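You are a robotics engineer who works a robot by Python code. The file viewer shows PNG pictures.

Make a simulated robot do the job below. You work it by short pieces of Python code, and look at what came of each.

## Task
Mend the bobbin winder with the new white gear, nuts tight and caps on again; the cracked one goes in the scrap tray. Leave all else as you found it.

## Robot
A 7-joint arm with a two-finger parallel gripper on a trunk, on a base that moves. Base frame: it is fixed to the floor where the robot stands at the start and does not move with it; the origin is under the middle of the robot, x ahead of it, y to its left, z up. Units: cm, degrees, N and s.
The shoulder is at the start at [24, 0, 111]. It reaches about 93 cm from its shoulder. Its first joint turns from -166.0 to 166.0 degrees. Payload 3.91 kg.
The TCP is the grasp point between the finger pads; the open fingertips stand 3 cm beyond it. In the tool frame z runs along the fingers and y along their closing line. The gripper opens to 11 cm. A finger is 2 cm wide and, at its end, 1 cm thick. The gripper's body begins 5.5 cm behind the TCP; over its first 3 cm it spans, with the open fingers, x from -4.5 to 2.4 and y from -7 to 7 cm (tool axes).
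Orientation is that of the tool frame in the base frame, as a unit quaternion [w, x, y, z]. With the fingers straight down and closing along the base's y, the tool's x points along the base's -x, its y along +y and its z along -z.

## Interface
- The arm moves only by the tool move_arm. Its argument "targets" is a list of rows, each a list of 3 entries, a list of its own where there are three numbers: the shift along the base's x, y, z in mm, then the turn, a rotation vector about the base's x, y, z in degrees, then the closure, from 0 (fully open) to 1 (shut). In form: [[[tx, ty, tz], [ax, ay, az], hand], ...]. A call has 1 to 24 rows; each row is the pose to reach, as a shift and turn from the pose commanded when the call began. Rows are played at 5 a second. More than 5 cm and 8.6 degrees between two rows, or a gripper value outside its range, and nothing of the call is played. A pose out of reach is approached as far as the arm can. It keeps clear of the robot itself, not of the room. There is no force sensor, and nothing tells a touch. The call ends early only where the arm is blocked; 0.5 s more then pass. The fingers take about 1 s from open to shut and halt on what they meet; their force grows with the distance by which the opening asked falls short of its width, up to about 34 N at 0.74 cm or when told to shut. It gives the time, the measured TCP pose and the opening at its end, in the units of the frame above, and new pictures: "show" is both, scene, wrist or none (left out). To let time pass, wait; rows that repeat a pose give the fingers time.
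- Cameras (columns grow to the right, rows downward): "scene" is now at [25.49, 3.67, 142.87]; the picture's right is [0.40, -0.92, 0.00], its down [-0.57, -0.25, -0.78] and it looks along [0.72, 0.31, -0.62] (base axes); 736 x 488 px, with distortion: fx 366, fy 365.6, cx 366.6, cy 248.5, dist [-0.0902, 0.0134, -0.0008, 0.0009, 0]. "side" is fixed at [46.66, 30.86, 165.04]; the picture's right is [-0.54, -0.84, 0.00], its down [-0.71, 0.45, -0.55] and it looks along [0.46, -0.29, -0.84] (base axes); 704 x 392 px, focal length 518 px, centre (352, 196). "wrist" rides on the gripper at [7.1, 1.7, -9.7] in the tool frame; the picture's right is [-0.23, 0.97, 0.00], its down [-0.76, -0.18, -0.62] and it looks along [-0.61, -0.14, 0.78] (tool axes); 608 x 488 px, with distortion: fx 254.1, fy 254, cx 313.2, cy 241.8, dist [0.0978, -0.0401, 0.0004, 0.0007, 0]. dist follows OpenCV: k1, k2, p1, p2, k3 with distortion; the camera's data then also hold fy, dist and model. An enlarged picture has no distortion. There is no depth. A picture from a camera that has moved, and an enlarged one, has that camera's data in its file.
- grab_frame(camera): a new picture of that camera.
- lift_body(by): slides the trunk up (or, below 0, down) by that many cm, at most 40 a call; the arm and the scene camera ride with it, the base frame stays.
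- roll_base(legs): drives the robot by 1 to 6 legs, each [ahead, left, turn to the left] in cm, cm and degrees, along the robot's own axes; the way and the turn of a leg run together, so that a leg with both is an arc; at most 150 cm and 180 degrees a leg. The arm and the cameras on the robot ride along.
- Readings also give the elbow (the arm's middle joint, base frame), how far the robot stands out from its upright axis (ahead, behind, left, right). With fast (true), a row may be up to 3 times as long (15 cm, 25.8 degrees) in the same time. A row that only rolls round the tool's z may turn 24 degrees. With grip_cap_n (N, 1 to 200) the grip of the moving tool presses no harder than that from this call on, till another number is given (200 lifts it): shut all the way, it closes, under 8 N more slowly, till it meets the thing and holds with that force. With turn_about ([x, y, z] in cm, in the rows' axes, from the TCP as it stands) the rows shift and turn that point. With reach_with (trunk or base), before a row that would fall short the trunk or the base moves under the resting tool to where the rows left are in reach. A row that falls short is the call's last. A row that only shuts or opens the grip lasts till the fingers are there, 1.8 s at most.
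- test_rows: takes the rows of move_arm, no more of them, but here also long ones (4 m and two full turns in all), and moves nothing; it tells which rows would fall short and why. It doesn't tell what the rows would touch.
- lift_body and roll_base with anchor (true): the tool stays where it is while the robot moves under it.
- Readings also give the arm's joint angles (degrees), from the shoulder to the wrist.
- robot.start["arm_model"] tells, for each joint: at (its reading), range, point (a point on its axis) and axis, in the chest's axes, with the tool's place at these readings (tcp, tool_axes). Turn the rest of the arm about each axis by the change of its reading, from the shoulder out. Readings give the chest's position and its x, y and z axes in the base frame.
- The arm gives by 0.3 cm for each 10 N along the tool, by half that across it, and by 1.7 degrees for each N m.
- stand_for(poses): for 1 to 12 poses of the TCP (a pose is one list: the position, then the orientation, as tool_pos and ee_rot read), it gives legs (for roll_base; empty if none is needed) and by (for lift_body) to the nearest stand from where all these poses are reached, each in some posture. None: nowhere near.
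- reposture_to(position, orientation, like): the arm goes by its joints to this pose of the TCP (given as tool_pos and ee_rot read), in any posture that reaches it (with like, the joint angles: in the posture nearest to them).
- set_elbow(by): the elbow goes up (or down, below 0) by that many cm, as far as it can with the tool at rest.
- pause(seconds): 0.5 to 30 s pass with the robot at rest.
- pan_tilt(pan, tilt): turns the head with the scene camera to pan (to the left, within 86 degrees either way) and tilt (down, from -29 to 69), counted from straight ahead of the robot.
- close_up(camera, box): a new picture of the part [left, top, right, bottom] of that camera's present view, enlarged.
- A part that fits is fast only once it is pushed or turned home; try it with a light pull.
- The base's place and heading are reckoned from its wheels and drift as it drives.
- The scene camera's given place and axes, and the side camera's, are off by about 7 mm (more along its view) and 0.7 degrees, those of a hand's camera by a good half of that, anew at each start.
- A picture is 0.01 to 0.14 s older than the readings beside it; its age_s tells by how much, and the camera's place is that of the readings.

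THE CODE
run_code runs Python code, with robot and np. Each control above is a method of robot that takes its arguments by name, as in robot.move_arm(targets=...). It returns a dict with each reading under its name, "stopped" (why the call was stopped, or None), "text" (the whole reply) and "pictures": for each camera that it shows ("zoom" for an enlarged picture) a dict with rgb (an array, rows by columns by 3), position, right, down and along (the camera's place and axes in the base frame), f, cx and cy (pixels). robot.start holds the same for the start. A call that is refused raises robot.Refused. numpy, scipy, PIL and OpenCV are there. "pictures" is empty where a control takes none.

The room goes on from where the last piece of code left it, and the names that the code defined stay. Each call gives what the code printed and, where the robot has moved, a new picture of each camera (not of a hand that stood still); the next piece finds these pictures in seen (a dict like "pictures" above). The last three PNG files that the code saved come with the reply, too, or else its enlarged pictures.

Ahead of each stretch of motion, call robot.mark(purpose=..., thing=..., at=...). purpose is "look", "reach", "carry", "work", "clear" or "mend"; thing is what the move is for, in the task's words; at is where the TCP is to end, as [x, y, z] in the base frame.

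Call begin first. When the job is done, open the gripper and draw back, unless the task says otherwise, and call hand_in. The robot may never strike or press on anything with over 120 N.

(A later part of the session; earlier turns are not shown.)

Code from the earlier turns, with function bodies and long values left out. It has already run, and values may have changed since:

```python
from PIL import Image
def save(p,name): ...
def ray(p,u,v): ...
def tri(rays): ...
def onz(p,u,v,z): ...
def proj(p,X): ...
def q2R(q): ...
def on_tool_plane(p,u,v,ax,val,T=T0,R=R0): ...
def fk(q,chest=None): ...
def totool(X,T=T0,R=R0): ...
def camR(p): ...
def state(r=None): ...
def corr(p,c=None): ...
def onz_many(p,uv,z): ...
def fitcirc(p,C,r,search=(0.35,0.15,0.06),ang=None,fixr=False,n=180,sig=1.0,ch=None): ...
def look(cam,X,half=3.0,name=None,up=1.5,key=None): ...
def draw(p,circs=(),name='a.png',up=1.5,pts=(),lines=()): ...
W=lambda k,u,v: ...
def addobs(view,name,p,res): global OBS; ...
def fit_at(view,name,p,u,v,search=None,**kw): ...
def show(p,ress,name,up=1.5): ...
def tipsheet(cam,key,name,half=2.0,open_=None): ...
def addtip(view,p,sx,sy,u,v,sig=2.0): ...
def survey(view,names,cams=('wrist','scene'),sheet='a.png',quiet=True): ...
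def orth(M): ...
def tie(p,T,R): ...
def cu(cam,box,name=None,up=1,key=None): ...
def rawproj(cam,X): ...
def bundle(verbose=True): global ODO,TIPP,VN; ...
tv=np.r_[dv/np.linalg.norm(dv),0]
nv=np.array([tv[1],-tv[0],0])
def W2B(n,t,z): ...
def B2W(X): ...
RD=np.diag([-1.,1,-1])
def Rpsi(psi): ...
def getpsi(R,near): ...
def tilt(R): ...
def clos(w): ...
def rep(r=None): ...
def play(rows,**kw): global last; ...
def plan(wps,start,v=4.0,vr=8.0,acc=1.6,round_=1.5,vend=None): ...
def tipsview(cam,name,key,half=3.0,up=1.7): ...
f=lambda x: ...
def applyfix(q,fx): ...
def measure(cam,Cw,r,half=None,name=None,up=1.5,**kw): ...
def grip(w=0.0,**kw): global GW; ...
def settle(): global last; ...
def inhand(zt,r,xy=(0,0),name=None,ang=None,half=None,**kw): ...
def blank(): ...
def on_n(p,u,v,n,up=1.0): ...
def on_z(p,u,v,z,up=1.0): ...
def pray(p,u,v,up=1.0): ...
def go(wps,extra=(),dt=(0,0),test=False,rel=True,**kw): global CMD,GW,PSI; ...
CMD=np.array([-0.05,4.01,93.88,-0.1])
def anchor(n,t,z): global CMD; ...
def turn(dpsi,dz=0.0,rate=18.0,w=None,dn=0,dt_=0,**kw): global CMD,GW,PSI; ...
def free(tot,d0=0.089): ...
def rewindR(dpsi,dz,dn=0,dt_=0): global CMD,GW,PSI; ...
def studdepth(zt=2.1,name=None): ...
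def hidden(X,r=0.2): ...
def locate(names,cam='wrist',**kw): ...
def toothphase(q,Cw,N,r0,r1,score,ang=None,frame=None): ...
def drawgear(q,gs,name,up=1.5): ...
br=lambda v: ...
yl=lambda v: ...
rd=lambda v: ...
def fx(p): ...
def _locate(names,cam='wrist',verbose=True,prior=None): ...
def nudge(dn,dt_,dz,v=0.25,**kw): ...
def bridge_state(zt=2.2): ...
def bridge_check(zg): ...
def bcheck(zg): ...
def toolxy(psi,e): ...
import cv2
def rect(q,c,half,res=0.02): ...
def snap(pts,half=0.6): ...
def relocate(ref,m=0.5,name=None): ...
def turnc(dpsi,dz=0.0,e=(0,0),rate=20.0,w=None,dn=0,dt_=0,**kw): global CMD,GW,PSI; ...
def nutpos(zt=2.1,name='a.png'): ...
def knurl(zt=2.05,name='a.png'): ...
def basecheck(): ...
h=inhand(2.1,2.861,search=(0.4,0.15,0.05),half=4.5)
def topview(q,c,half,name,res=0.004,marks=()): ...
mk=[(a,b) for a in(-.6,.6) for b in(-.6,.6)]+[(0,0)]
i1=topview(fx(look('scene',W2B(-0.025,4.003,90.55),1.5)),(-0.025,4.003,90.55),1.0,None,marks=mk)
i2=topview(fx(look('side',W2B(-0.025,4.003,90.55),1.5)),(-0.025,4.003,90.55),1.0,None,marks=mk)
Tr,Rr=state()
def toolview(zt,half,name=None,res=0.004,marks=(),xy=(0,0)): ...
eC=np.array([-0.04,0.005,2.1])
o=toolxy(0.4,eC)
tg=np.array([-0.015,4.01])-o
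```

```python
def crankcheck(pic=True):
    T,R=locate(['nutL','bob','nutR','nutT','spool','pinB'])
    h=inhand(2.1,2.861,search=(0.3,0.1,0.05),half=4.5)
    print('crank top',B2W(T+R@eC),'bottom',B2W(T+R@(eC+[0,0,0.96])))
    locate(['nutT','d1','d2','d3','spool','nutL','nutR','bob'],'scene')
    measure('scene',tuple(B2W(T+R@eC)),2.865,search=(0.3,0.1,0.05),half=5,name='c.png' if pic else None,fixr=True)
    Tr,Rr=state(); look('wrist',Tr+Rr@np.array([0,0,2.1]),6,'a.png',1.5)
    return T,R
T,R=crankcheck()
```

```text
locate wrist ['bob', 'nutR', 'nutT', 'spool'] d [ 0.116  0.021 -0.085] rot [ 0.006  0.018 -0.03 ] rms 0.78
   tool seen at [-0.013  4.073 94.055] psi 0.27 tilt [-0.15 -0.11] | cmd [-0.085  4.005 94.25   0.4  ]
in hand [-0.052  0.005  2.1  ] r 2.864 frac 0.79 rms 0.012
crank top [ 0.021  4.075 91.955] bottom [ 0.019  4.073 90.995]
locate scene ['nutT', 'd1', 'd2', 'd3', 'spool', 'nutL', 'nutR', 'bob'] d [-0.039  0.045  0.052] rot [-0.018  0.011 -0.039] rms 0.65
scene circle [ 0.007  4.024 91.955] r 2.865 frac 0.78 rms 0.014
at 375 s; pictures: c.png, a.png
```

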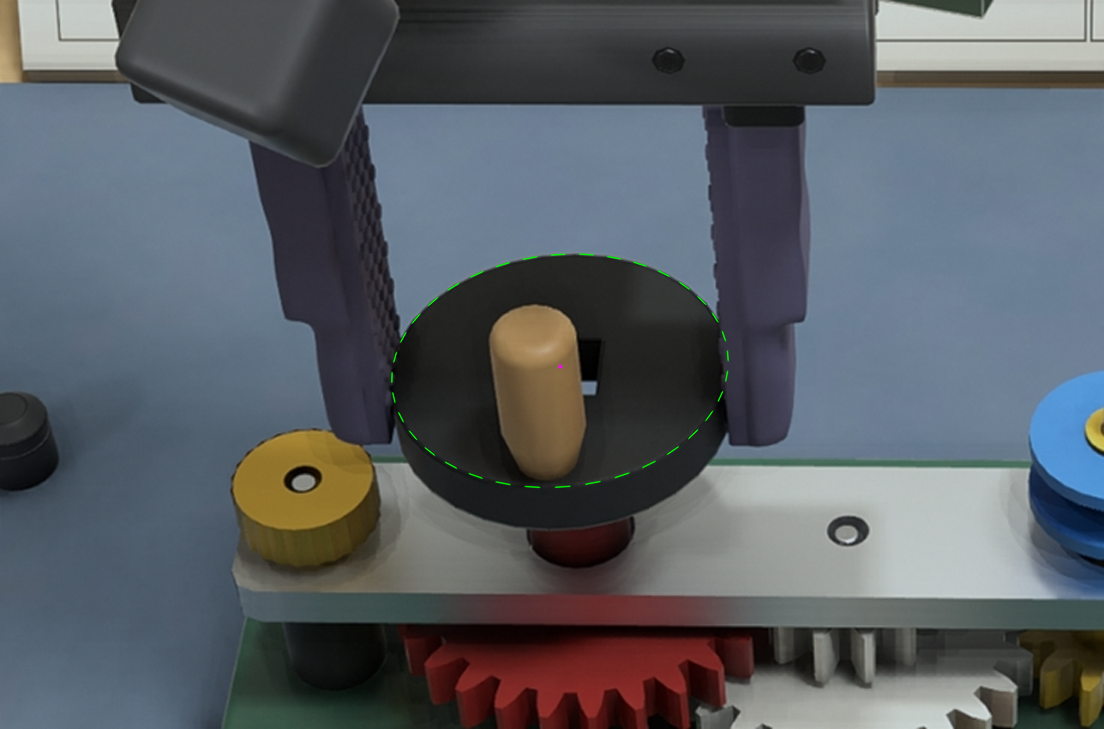

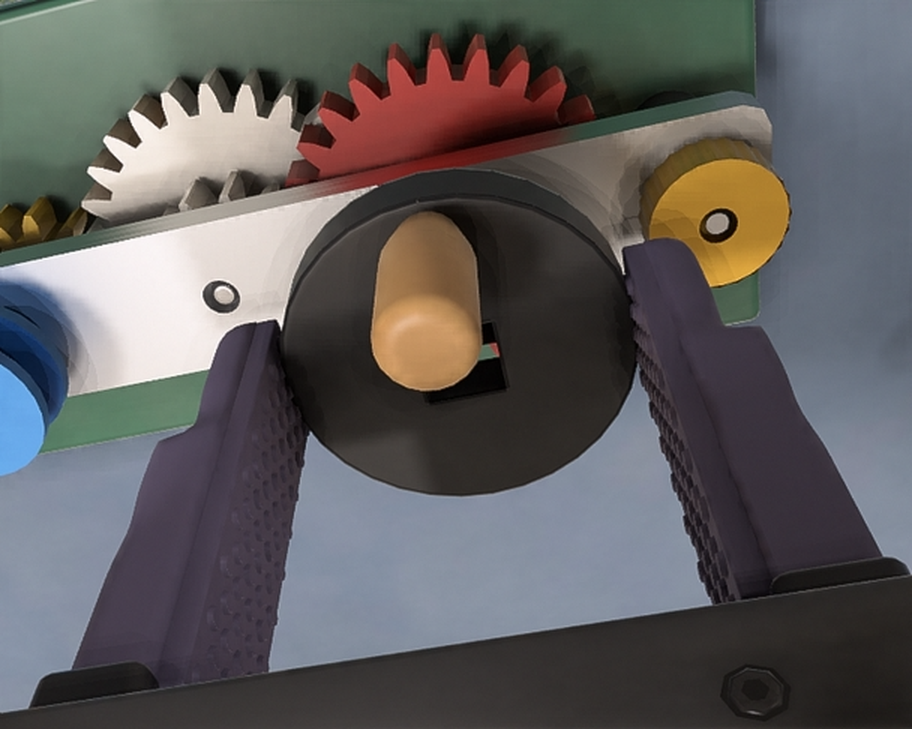

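```python
for names in (['studL','pinM','nutR','nutT','spool'],['nutL','studL','pinM','studR'],['nutL','studL','pinM','studR','nutT','spool','nutR']):
    T,R=_locate(names,'wrist'); print('   crank bottom',B2W(T+R@(eC+[0,0,0.96])))
locate(['nutT','d1','d2','d3','spool','nutL','nutR'],'scene')
measure('scene',tuple(B2W(T+R@eC)),2.865,search=(0.3,0.1,0.05),half=4,fixr=True)
blank()
```

```text
locate wrist ['studL', 'pinM', 'nutR', 'nutT', 'spool'] d [ 0.109 -0.02  -0.125] rot [ 0.002 -0.     0.03 ] rms 0.35
   tool seen at [-0.02   4.032 94.015] psi 0.33 tilt [-0.13 -0.12] | cmd [-0.085  4.005 94.25   0.4  ]
   crank bottom [ 0.013  4.031 90.955]
locate wrist ['nutL', 'studL', 'pinM', 'studR'] d [ 0.109 -0.02  -0.123] rot [-0.001 -0.001  0.015] rms 0.39
   tool seen at [-0.02   4.032 94.017] psi 0.31 tilt [-0.13 -0.12] | cmd [-0.085  4.005 94.25   0.4  ]
   crank bottom [ 0.013  4.03  90.957]
locate wrist ['nutL', 'studL', 'pinM', 'studR', 'nutT', 'spool', 'nutR'] d [ 0.11  -0.022 -0.123] rot [0.007 0.003 0.029] rms 0.32
   tool seen at [-0.019  4.03  94.017] psi 0.33 tilt [-0.13 -0.12] | cmd [-0.085  4.005 94.25   0.4  ]
   crank bottom [ 0.014  4.029 90.956]
locate scene ['nutT', 'd1', 'd2', 'd3', 'spool', 'nutL', 'nutR'] d [-0.044  0.019  0.039] rot [-0.003  0.005 -0.023] rms 0.45
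scene circle [ 0.041  4.02  91.916] r 2.867 frac 0.73 rms 0.013
at 375 s; pictures: z.png
```

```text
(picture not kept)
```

```python
nudge(-0.015,-0.005,-0.72,v=0.16)
```

```text
5 rows; t=376.2 W [ 0.063  4.1   93.5  ] psi 0.37 tilt [-0.15 -0.21] w 5.61 j [-68.0, 103.6, 76.7, 115.1, 71.8, 95.9, 130.8] trunk -51.5
at 376 s; pictures: scene, wrist, side
```

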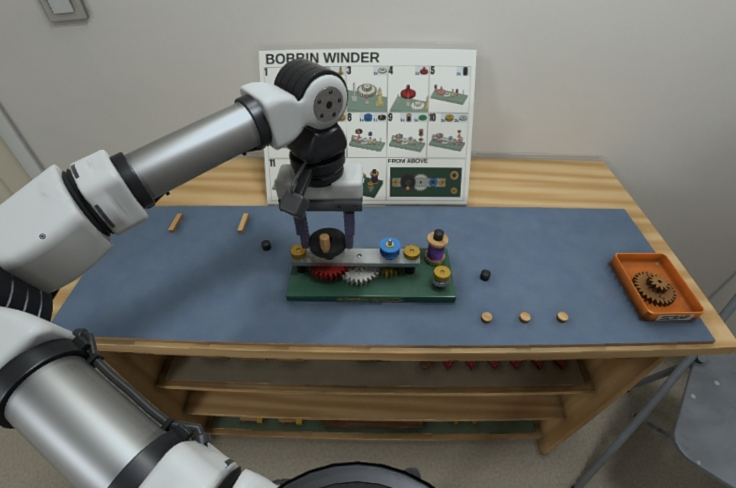

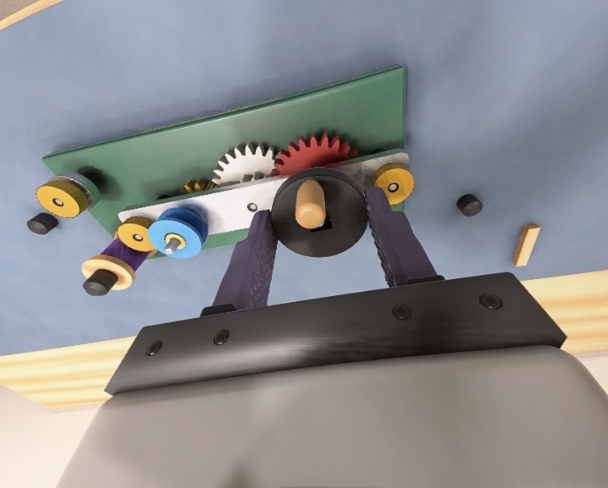

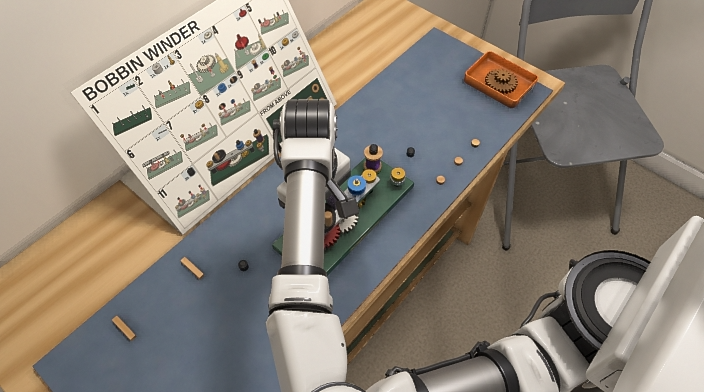

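```python
LM=['nutL','studL','pinM','studR','nutT','spool','nutR']
T,R=_locate(LM,'wrist'); print('   crank bottom',B2W(T+R@(eC+[0,0,0.96])))
h=inhand(2.1,2.861,search=(0.3,0.1,0.05),half=4.5)
look('scene',W2B(0,4,90.5),5,'c.png',1.5)
```

```text
locate wrist ['nutL', 'studL', 'pinM', 'studR', 'nutT', 'spool', 'nutR'] d [-0.075 -0.063 -0.141] rot [0.011 0.006 0.008] rms 0.35
   tool seen at [-0.012  4.037 93.359] psi 0.35 tilt [-0.14 -0.14] | cmd [-0.1   4.   93.53  0.4 ]
   crank bottom [ 0.02   4.034 90.299]
in hand [-0.052  0.005  2.1  ] r 2.863 frac 0.78 rms 0.011
at 376 s; pictures: c.png
```

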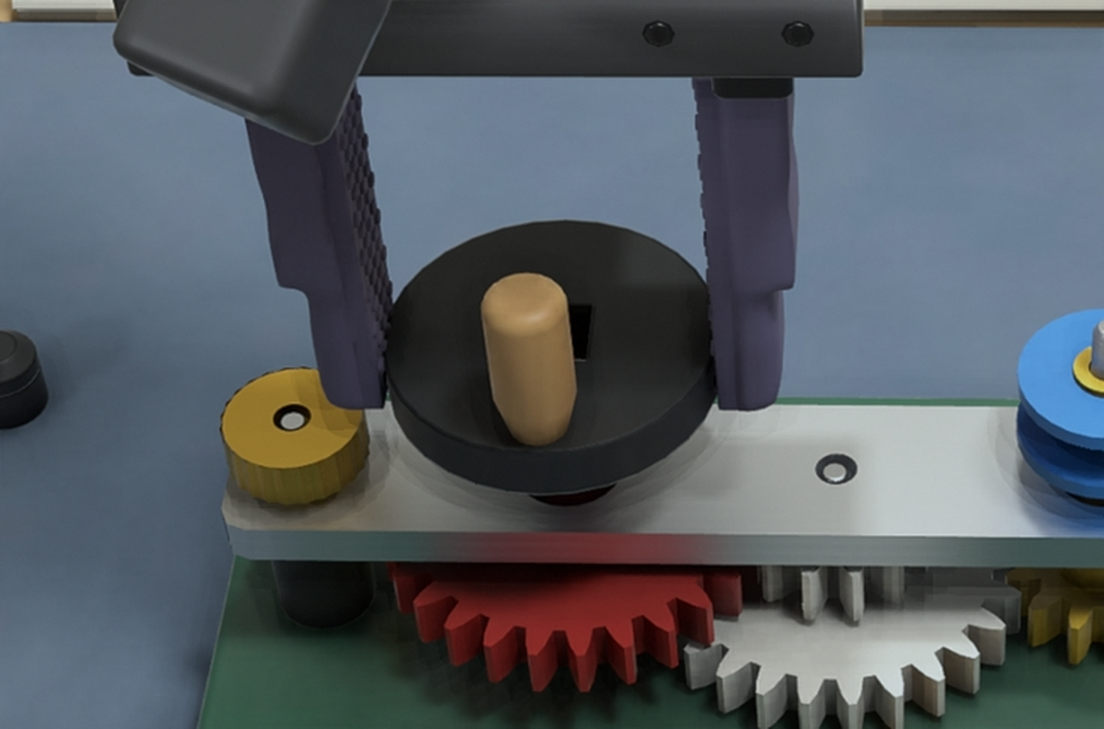

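```python
nudge(-0.01,-0.01,-1.12,v=0.28)
```

```text
5 rows; t=377.4 W [-0.12   3.977 92.59 ] psi 0.37 tilt [-0.03 -0.23] w 5.61 j [-68.1, 102.9, 77.6, 115.8, 72.9, 95.2, 130.5] trunk -51.5
at 377 s; pictures: scene, wrist, side
```

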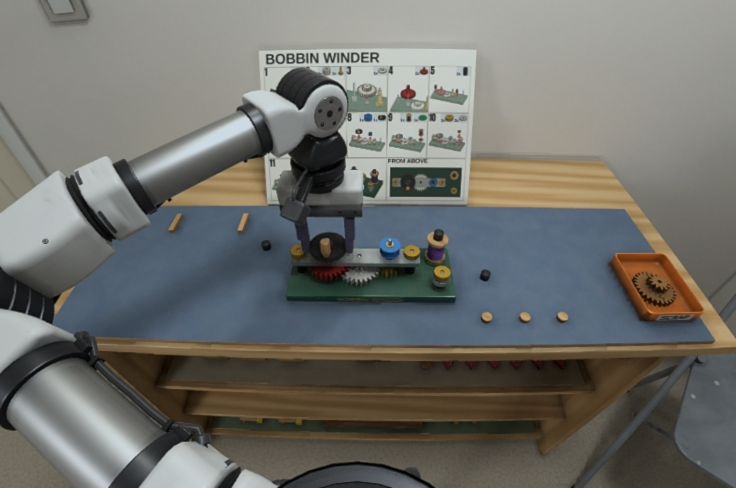

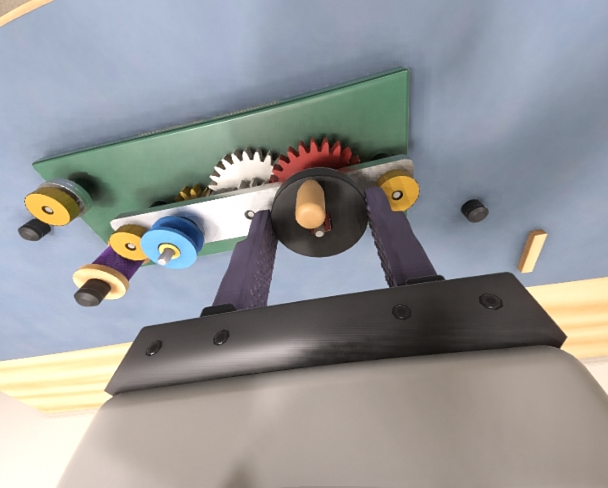

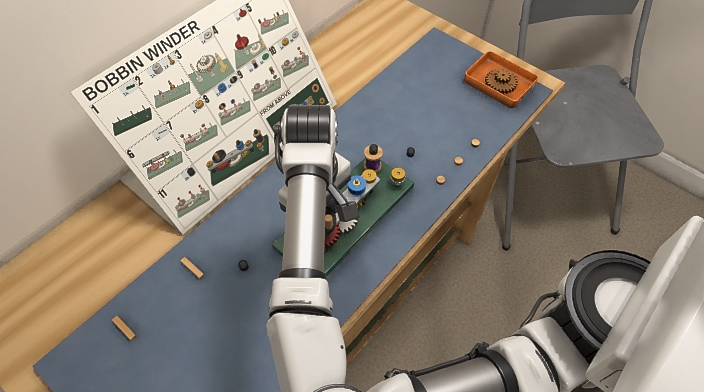

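```python
T,R=_locate(LM,'wrist'); print('   crank top',B2W(T+R@eC))
h=inhand(2.1,2.861,search=(0.3,0.1,0.05),half=4.5)
locate(['nutT','d1','d2','d3','spool','nutR'],'scene')
measure('scene',(-0.02,4.01,90.354),2.872,search=(0.3,0.1,0.05),half=5,name='c.png')
measure('scene',(6.5,16.46,84.1),0.785,search=(0.3,0.1,0.05),half=2)
measure('scene',(-0.18,-21.96,84.1),0.785,search=(0.3,0.1,0.05),half=2)
look('scene',W2B(-0.18,-21.96,83.6),2,'b.png')
```

```text
locate wrist ['nutL', 'studL', 'pinM', 'studR', 'nutT', 'spool', 'nutR'] d [ 0.053  0.055 -0.165] rot [ 0.03   0.01  -0.016] rms 0.34
   tool seen at [-0.067  4.032 92.425] psi 0.34 tilt [-0.08 -0.13] | cmd [-0.11  3.99 92.41  0.4 ]
   crank top [-0.029  4.032 90.325]
in hand [-0.051 -0.001  2.1  ] r 2.863 frac 0.79 rms 0.012
locate scene ['nutT', 'd1', 'd2', 'd3', 'spool', 'nutR'] d [-0.032  0.012  0.055] rot [ 0.005  0.022 -0.022] rms 0.29
scene circle [-0.016  4.032 90.354] r 2.868 frac 0.76 rms 0.012
scene circle [ 6.522 16.51  84.1  ] r 0.768 frac 0.74 rms 0.012
scene circle [ -0.177 -21.969  84.1  ] r 0.770 frac 0.78 rms 0.011
at 377 s; pictures: c.png, b.png
```

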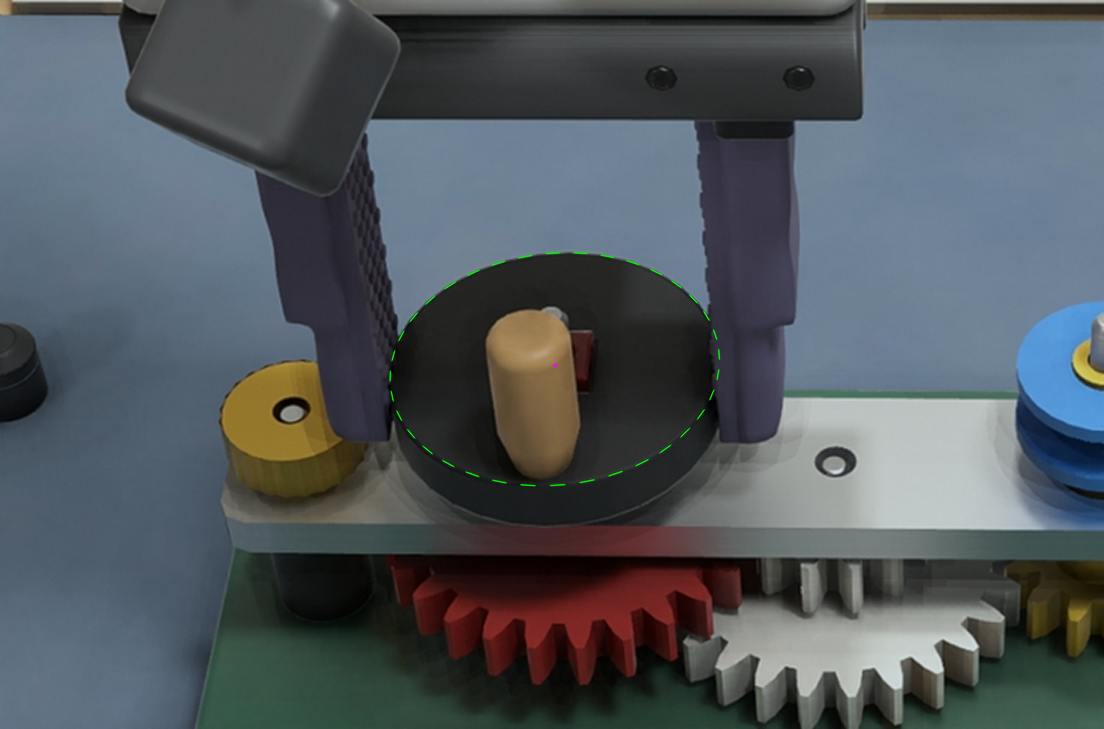

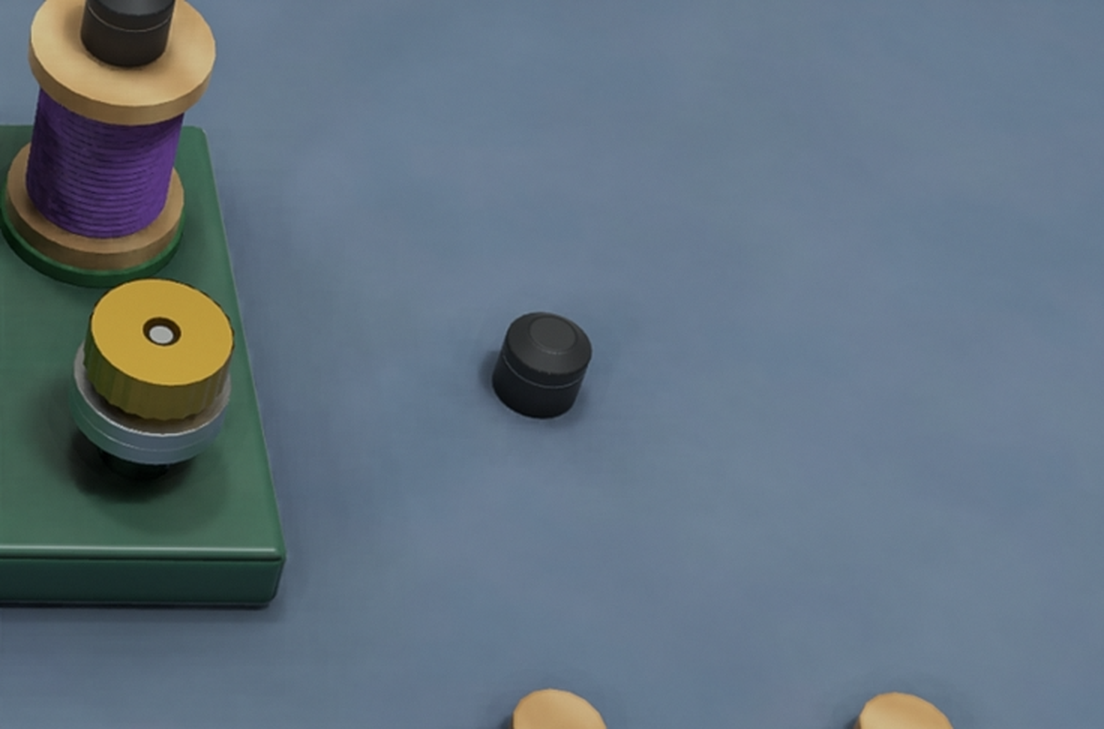

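```python
robot.mark(purpose='clear',thing='crank',at=[float(x) for x in W2B(-0.1,4.0,96.6)])
grip(6.5)
robot.mark(purpose='reach',thing='crank cap',at=[float(x) for x in W2B(6.5,16.49,86.0)])
go([(-0.11,3.99,96.9,0.4,6.5),(6.47,16.49,95.5,0,2.9),(6.47,16.49,88.0,0,2.7)],v=2.8,round_=1.6)
```

```text
t=378.4 W [-0.083  3.997 92.36 ] psi 0.37 tilt [-0.15 -0.21] w 6.51 j [-68.1, 102.8, 77.8, 115.9, 73.1, 95.1, 130.5] trunk -51.5 
12 rows; t=381.4 W [ 6.656 16.506 87.94 ] psi -0.32 tilt [0.03 0.23] w 2.71 j [-69.9, 96.9, 83.7, 97.8, 82.5, 95.4, 152.4] trunk -51.5
at 381 s; pictures: scene, wrist, side
```

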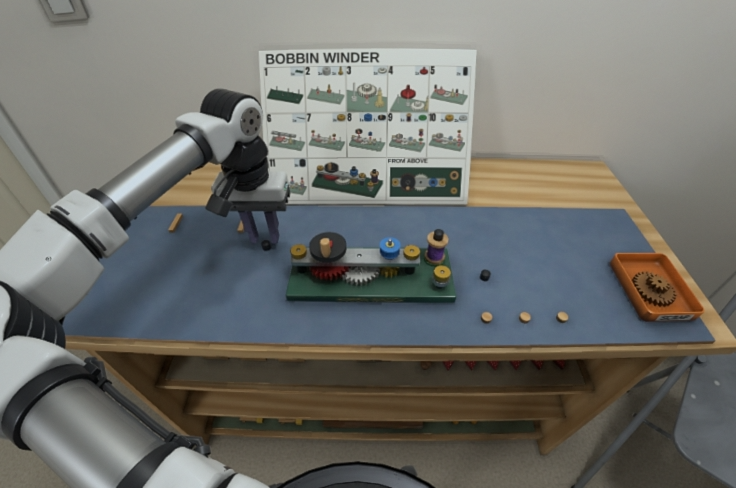

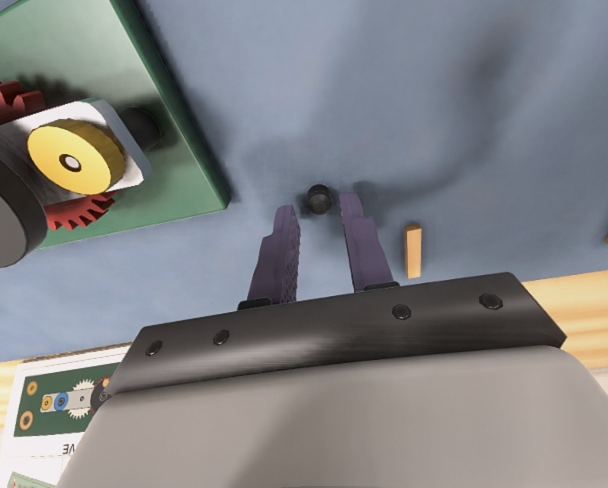

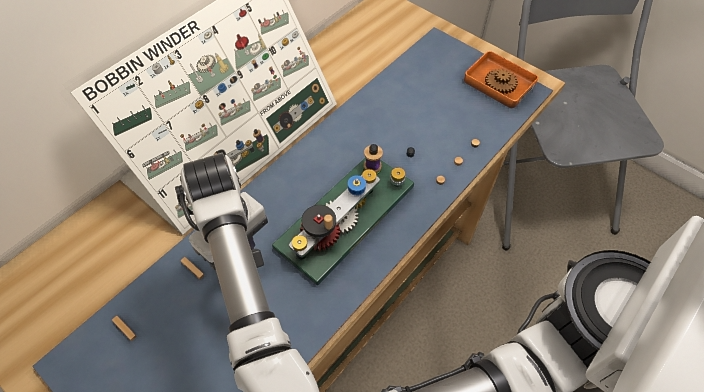

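```python
T,R=locate(['capC_p','nutL','studL','crank'])
h=inhand(T[2]-84.1,0.785,search=(0.4,0.1,0.05),half=2,name='a.png'); print(toolxy(CMD[3],h['tool']))
```

```text
locate wrist ['capC_p', 'nutL', 'studL'] d [ 0.021 -0.113 -0.151] rot [ 0.001 -0.004 -0.002] rms 0.31
   tool seen at [ 6.677 16.393 87.789] psi -0.37 tilt [0.01 0.23] | cmd [ 6.47 16.49 88.    0.  ]
in hand [0.253 0.087 3.689] r 0.864 frac 0.65 rms 0.012
[-0.253  0.087]
at 381 s; pictures: a.png
```

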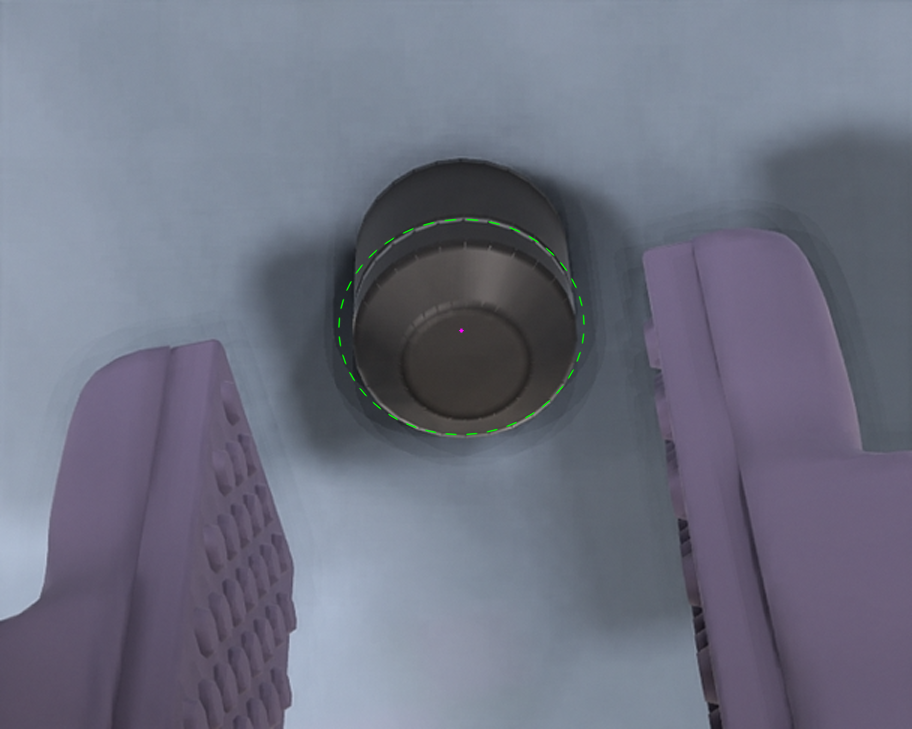

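```python
go([(6.33,16.55,86.17,0,2.3)],v=0.8)
grip(0)
```

```text
3 rows; t=382.7 W [ 6.423 16.565 86.12 ] psi 0.15 tilt [0.02 0.11] w 2.42 j [-70.4, 95.6, 85.1, 98.7, 83.9, 94.1, 151.7] trunk -51.5 
t=383.4 W [ 6.423 16.565 86.12 ] psi 0.15 tilt [0.02 0.11] w 1.5 j [-70.4, 95.6, 85.1, 98.7, 83.9, 94.1, 151.7] trunk -51.5
at 383 s; pictures: scene, wrist, side
```

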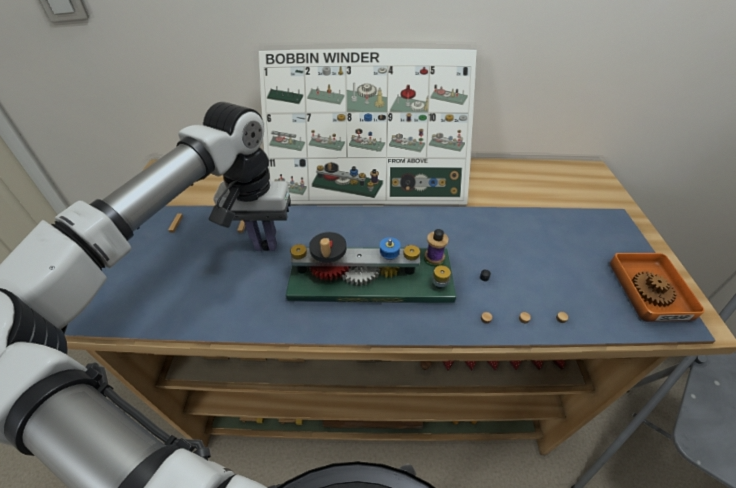

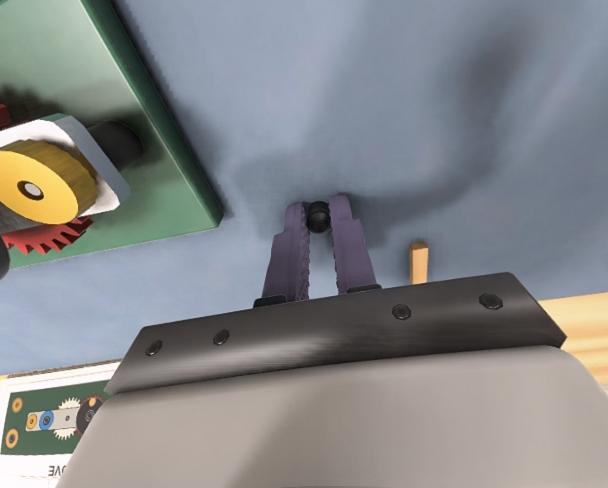

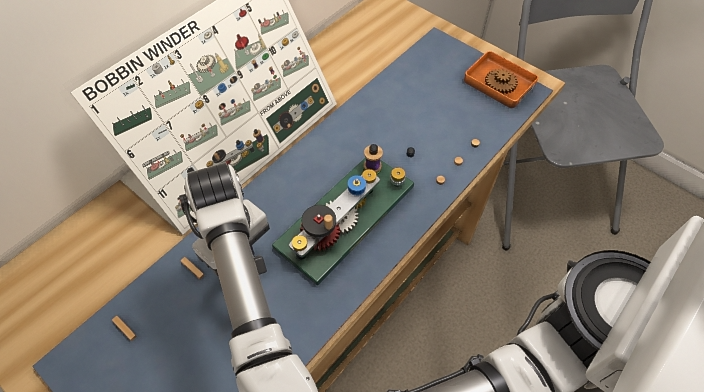

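```python
T,R=locate(['nutL','studL','crank'])
zt=T[2]-84.1; print(zt)
def capfit(zt,name='a.png'):
    h=inhand(zt,0.785,search=(0.15,0.05,0.03),half=1.5,name=name,fixr=True)
    h2=inhand(zt-0.25,0.44,search=(0.15,0.05,0.03),half=1.5,xy=tuple(h['tool'][:2]))
    return h
h=capfit(zt)
```

```text
locate wrist ['nutL', 'studL'] d [ 0.03  -0.022 -0.089] rot [ 0.004 -0.001  0.002] rms 0.32
   tool seen at [ 6.453 16.543 86.031] psi 0.15 tilt [0.01 0.18] | cmd [ 6.33 16.55 86.17  0.  ]
1.930515978099237
in hand [0.085 0.049 1.931] r 0.829 frac 0.81 rms 0.012
in hand [-0.131  0.001  1.681] r 0.441 frac 0.95 rms 0.010
at 383 s; pictures: a.png
```

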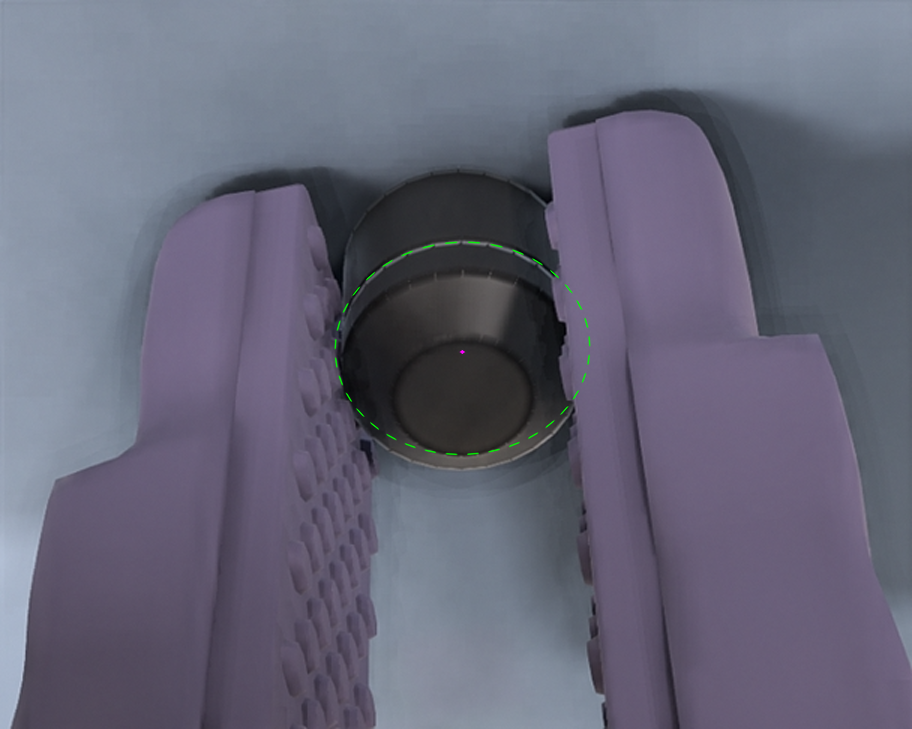

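```python
h=inhand(1.93,0.785,xy=(-0.1,0),search=(0.06,0.04,0.03),half=1.5,name='a.png',fixr=True)
q=h['q']
circs=[(RD@np.array([h['tool'][0],h['tool'][1],z_]),r_) for z_,r_ in((1.93,0.785),(3.19,0.785),(1.68,0.44))]
draw(q,circs,'a.png')
```

```text
in hand [-0.06   0.013  1.93 ] r 0.796 frac 0.88 rms 0.010
at 383 s; pictures: a.png
```

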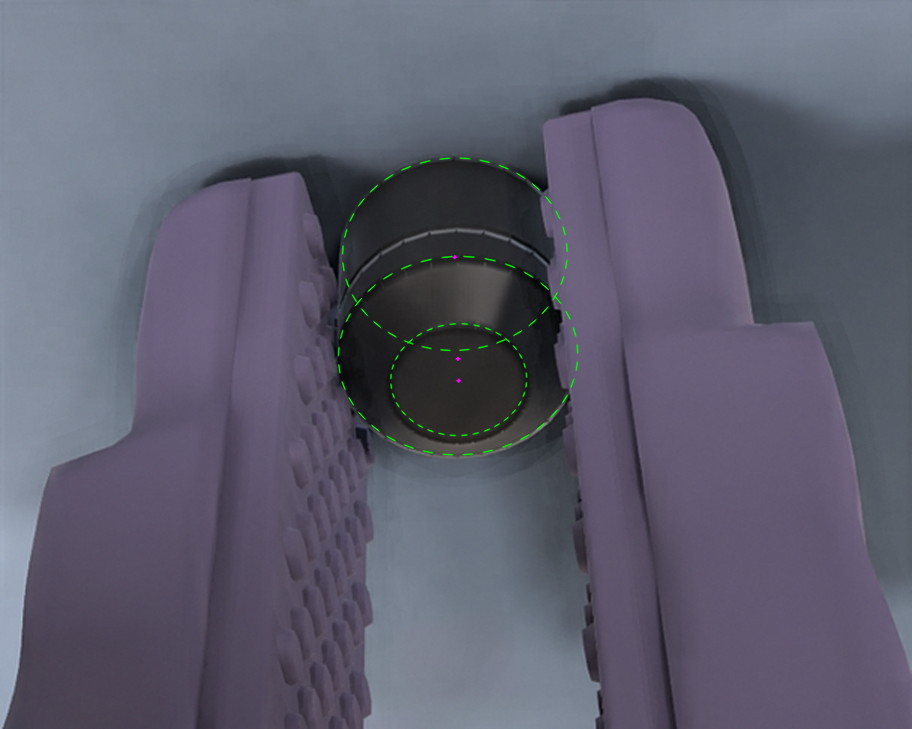

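```python
eK=np.array([-0.075,0.005,1.92])
o=toolxy(0,eK); tg=np.array([-0.025,4.003])-o; print(tg)
robot.mark(purpose='carry',thing='crank cap',at=[float(x) for x in W2B(tg[0],tg[1],93.88)])
go([(6.33,16.55,90.0,0,0),(5.2,14.4,96.9,0,0),(tg[0]-0.06,tg[1]-0.02,96.9,0,0),(tg[0]-0.06,tg[1]-0.02,95.4,0,0,0.8)],v=2.6,round_=1.5)
```

```text
[-0.1    3.998]
13 rows; t=386.4 W [-0.12   4.081 95.45 ] psi 0.15 tilt [0.02 0.11] w 1.5 j [-67.8, 104.7, 74.8, 113.9, 70.4, 97.6, 131.1] trunk -51.5
at 386 s; pictures: scene, wrist, side
```

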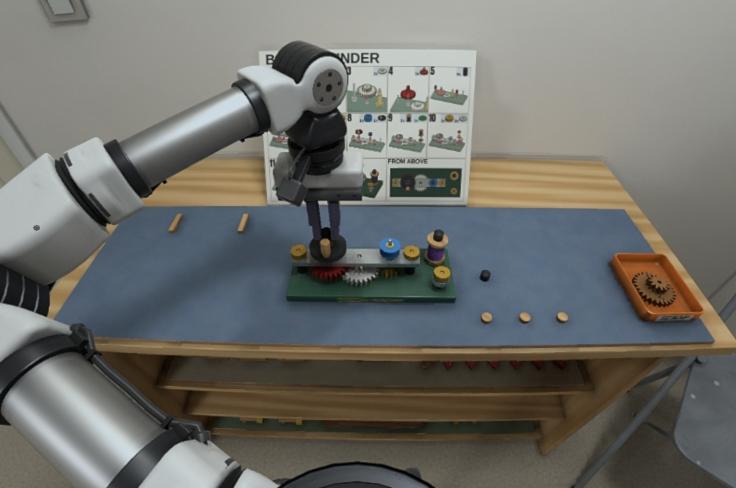

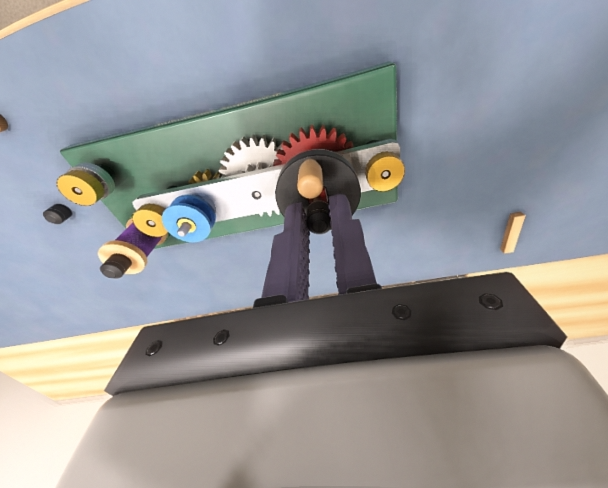

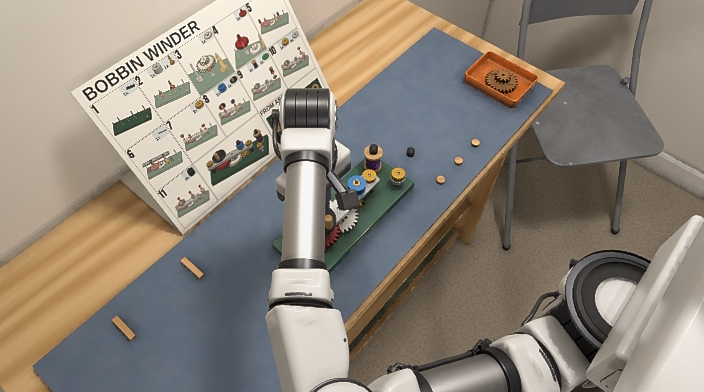

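```python
LM=['nutL','studL','pinM','studR','nutT','spool','nutR']
T,R=_locate(LM,'wrist'); print('   cap bottom',B2W(T+R@(eK+[0,0,1.27])))
Tr,Rr=state(); look('wrist',Tr+Rr@np.array([0,0,2.5]),3,'a.png',1.5)
look('scene',W2B(0,4,92),4,'c.png',1.5)
```

```text
locate wrist ['nutL', 'studL', 'pinM', 'studR', 'nutT', 'spool', 'nutR'] d [ 0.081 -0.026 -0.149] rot [0.007 0.015 0.028] rms 0.36
   tool seen at [-0.039  4.055 95.301] psi 0.19 tilt [0.02 0.16] | cmd [-0.16   3.978 95.4    0.   ]
   cap bottom [ 0.037  4.069 92.111]
at 386 s; pictures: a.png, c.png
```

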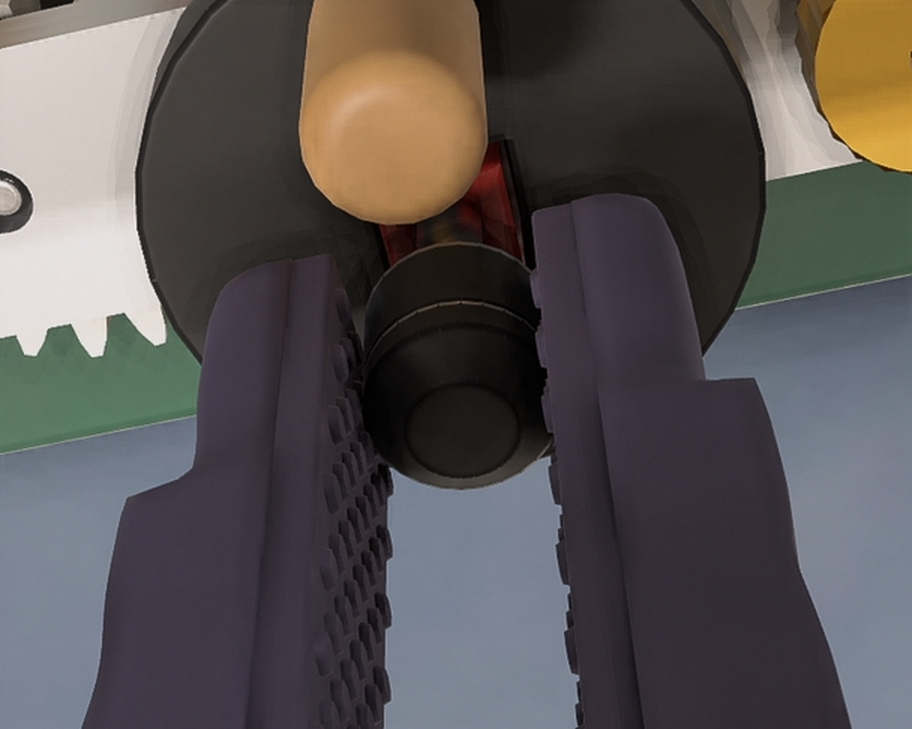

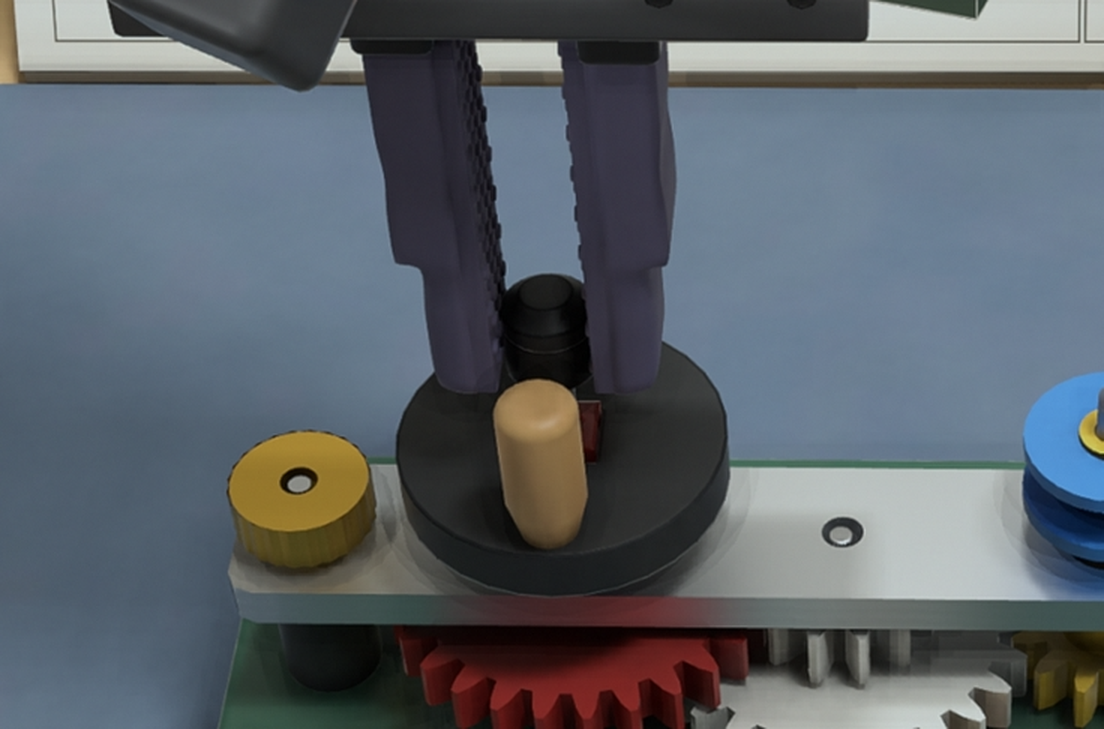

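```python
c=CMD.copy()
go([(c[0]-0.05,c[1]-0.05,c[2]-0.25,0,0),(c[0]-0.05,c[1]-0.05,c[2]-0.9,0,0)],v=0.2)
```

```text
5 rows; t=387.7 W [-0.079  3.975 94.41 ] psi 0.15 tilt [0.02 0.11] w 1.5 j [-67.8, 104.0, 75.6, 114.8, 71.3, 96.9, 130.7] trunk -51.5
at 388 s; pictures: scene, wrist, side
```

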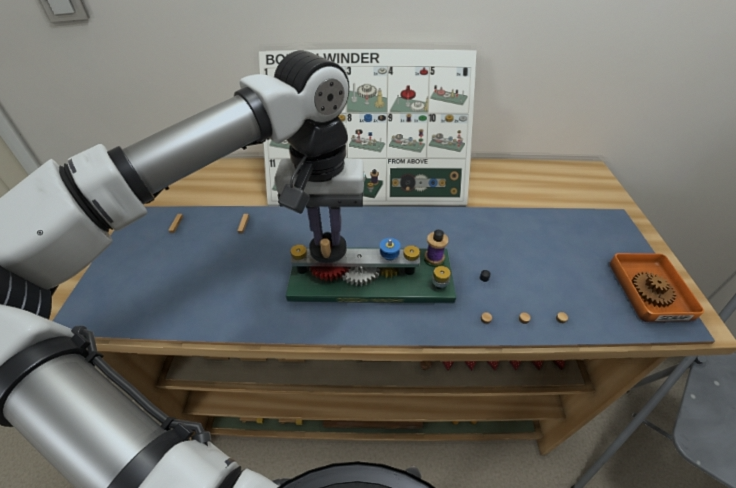

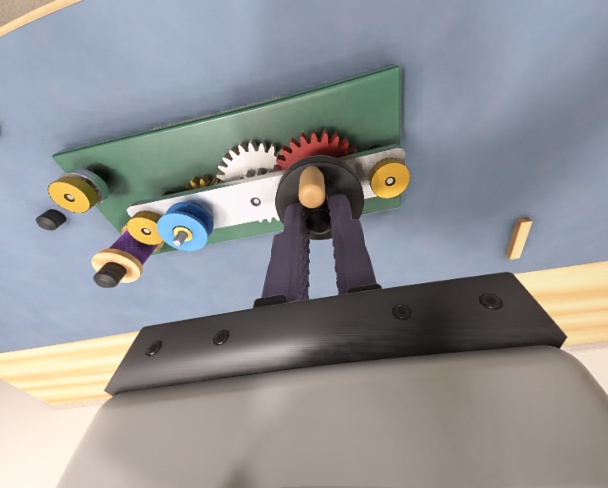

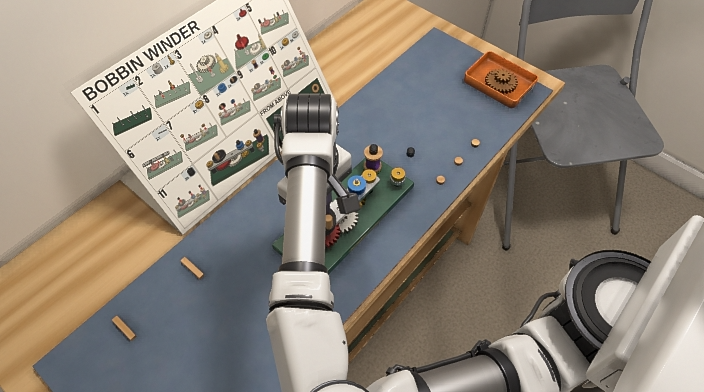

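```python
def capstate(name='a.png'):
    T,R=_locate(LM,'wrist'); print('   cap bottom',B2W(T+R@(eK+[0,0,1.27])),'shoulder z %.3f'%(T[2]-eK[2]),'cmd-seen z %.3f'%(CMD[2]-T[2]))
    h=inhand(eK[2]-0.25,0.44,search=(0.1,0.05,0.03),half=1.5,xy=(eK[0]-0.05,eK[1]))
    if h is not None: draw(h['q'],[(RD@(eK+[0,0,z_]),r_) for z_,r_ in((0,0.785),(1.27,0.785))],name)
    return T,R
T,R=capstate()
```

```text
locate wrist ['nutL', 'studL', 'pinM', 'studR', 'nutT', 'spool', 'nutR'] d [-0.027  0.    -0.061] rot [0.005 0.006 0.011] rms 0.32
   tool seen at [-0.106  3.975 94.349] psi 0.18 tilt [-0.03  0.17] | cmd [-0.21   3.928 94.5    0.   ]
   cap bottom [-0.033  3.99  91.159] shoulder z 92.429 cmd-seen z 0.151
in hand [-0.129  0.003  1.67 ] r 0.440 frac 0.97 rms 0.009
at 388 s; pictures: a.png
```

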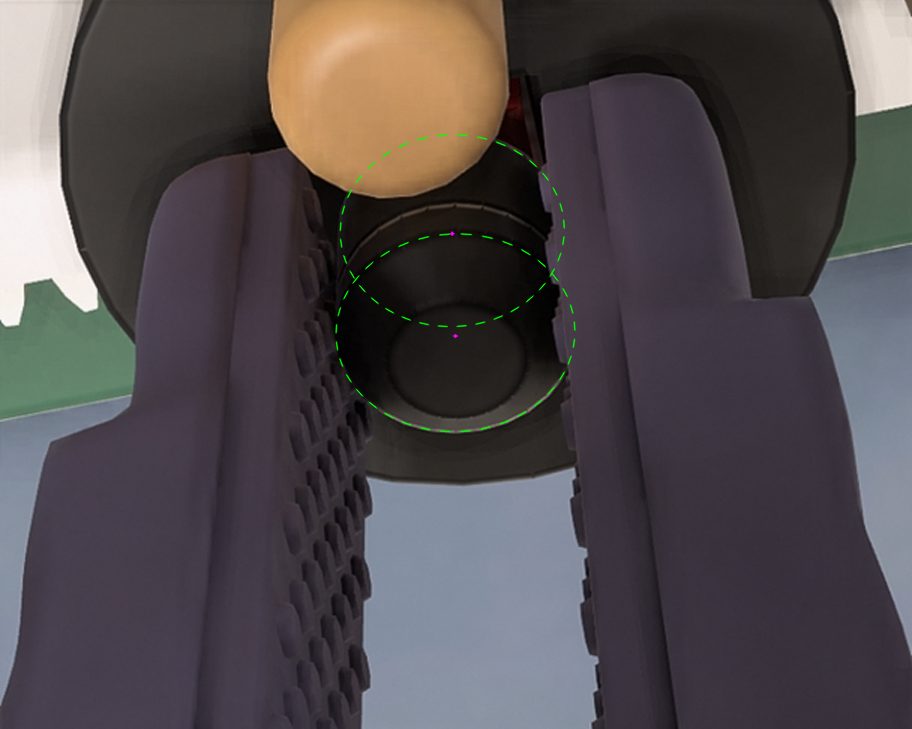

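```python
robot.mark(purpose='work',thing='crank cap',at=[float(x) for x in W2B(-0.1,4.0,93.88)])
nudge(0.01,0.01,-0.92,v=0.2)
```

```text
5 rows; t=388.8 W [-0.139  4.087 94.14 ] psi 0.26 tilt [0.15 0.21] w 1.5 j [-67.9, 103.6, 76.1, 115.1, 71.9, 96.5, 130.6] trunk -51.5
at 389 s; pictures: scene, wrist, side
```

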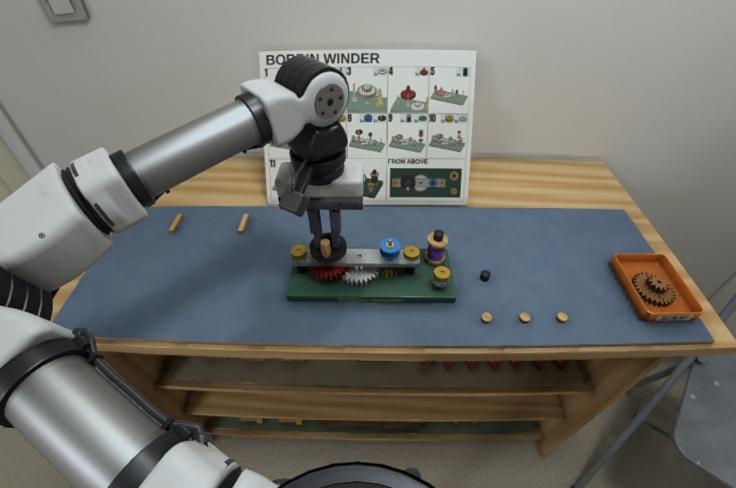

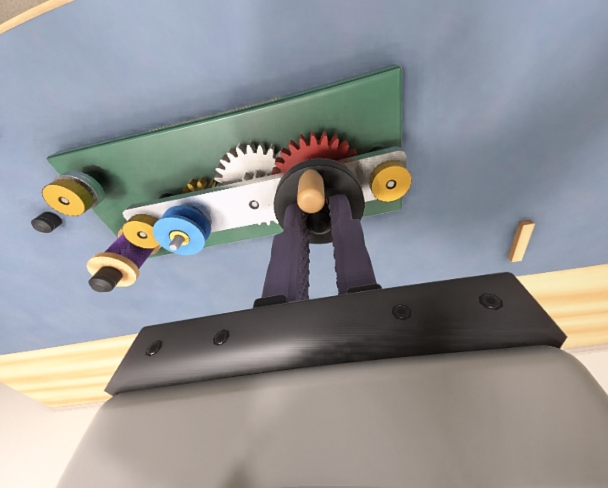

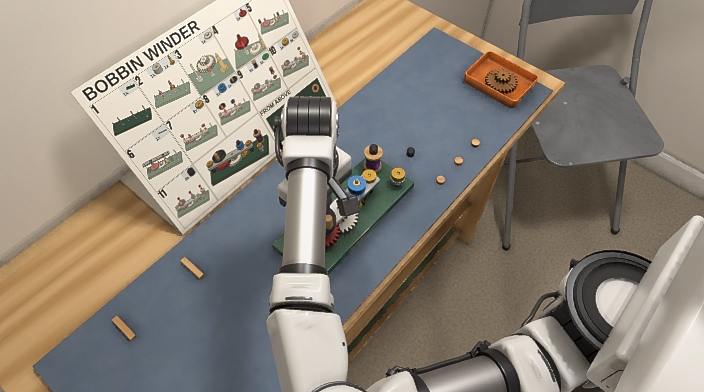

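```python
T,R=capstate()
look('scene',W2B(0,4,91.5),3,'c.png',1.5)
```

```text
locate wrist ['nutL', 'studL', 'pinM', 'studR', 'nutT', 'spool', 'nutR'] d [ 0.019 -0.072 -0.233] rot [-0.008  0.004  0.055] rms 0.33
   tool seen at [-0.12   4.014 93.907] psi 0.23 tilt [0.11 0.22] | cmd [-0.2    3.938 93.58   0.   ]
   cap bottom [-0.04   4.032 90.718] shoulder z 91.987 cmd-seen z -0.327
in hand [-0.127  0.003  1.67 ] r 0.439 frac 0.97 rms 0.010
at 389 s; pictures: a.png, c.png
```

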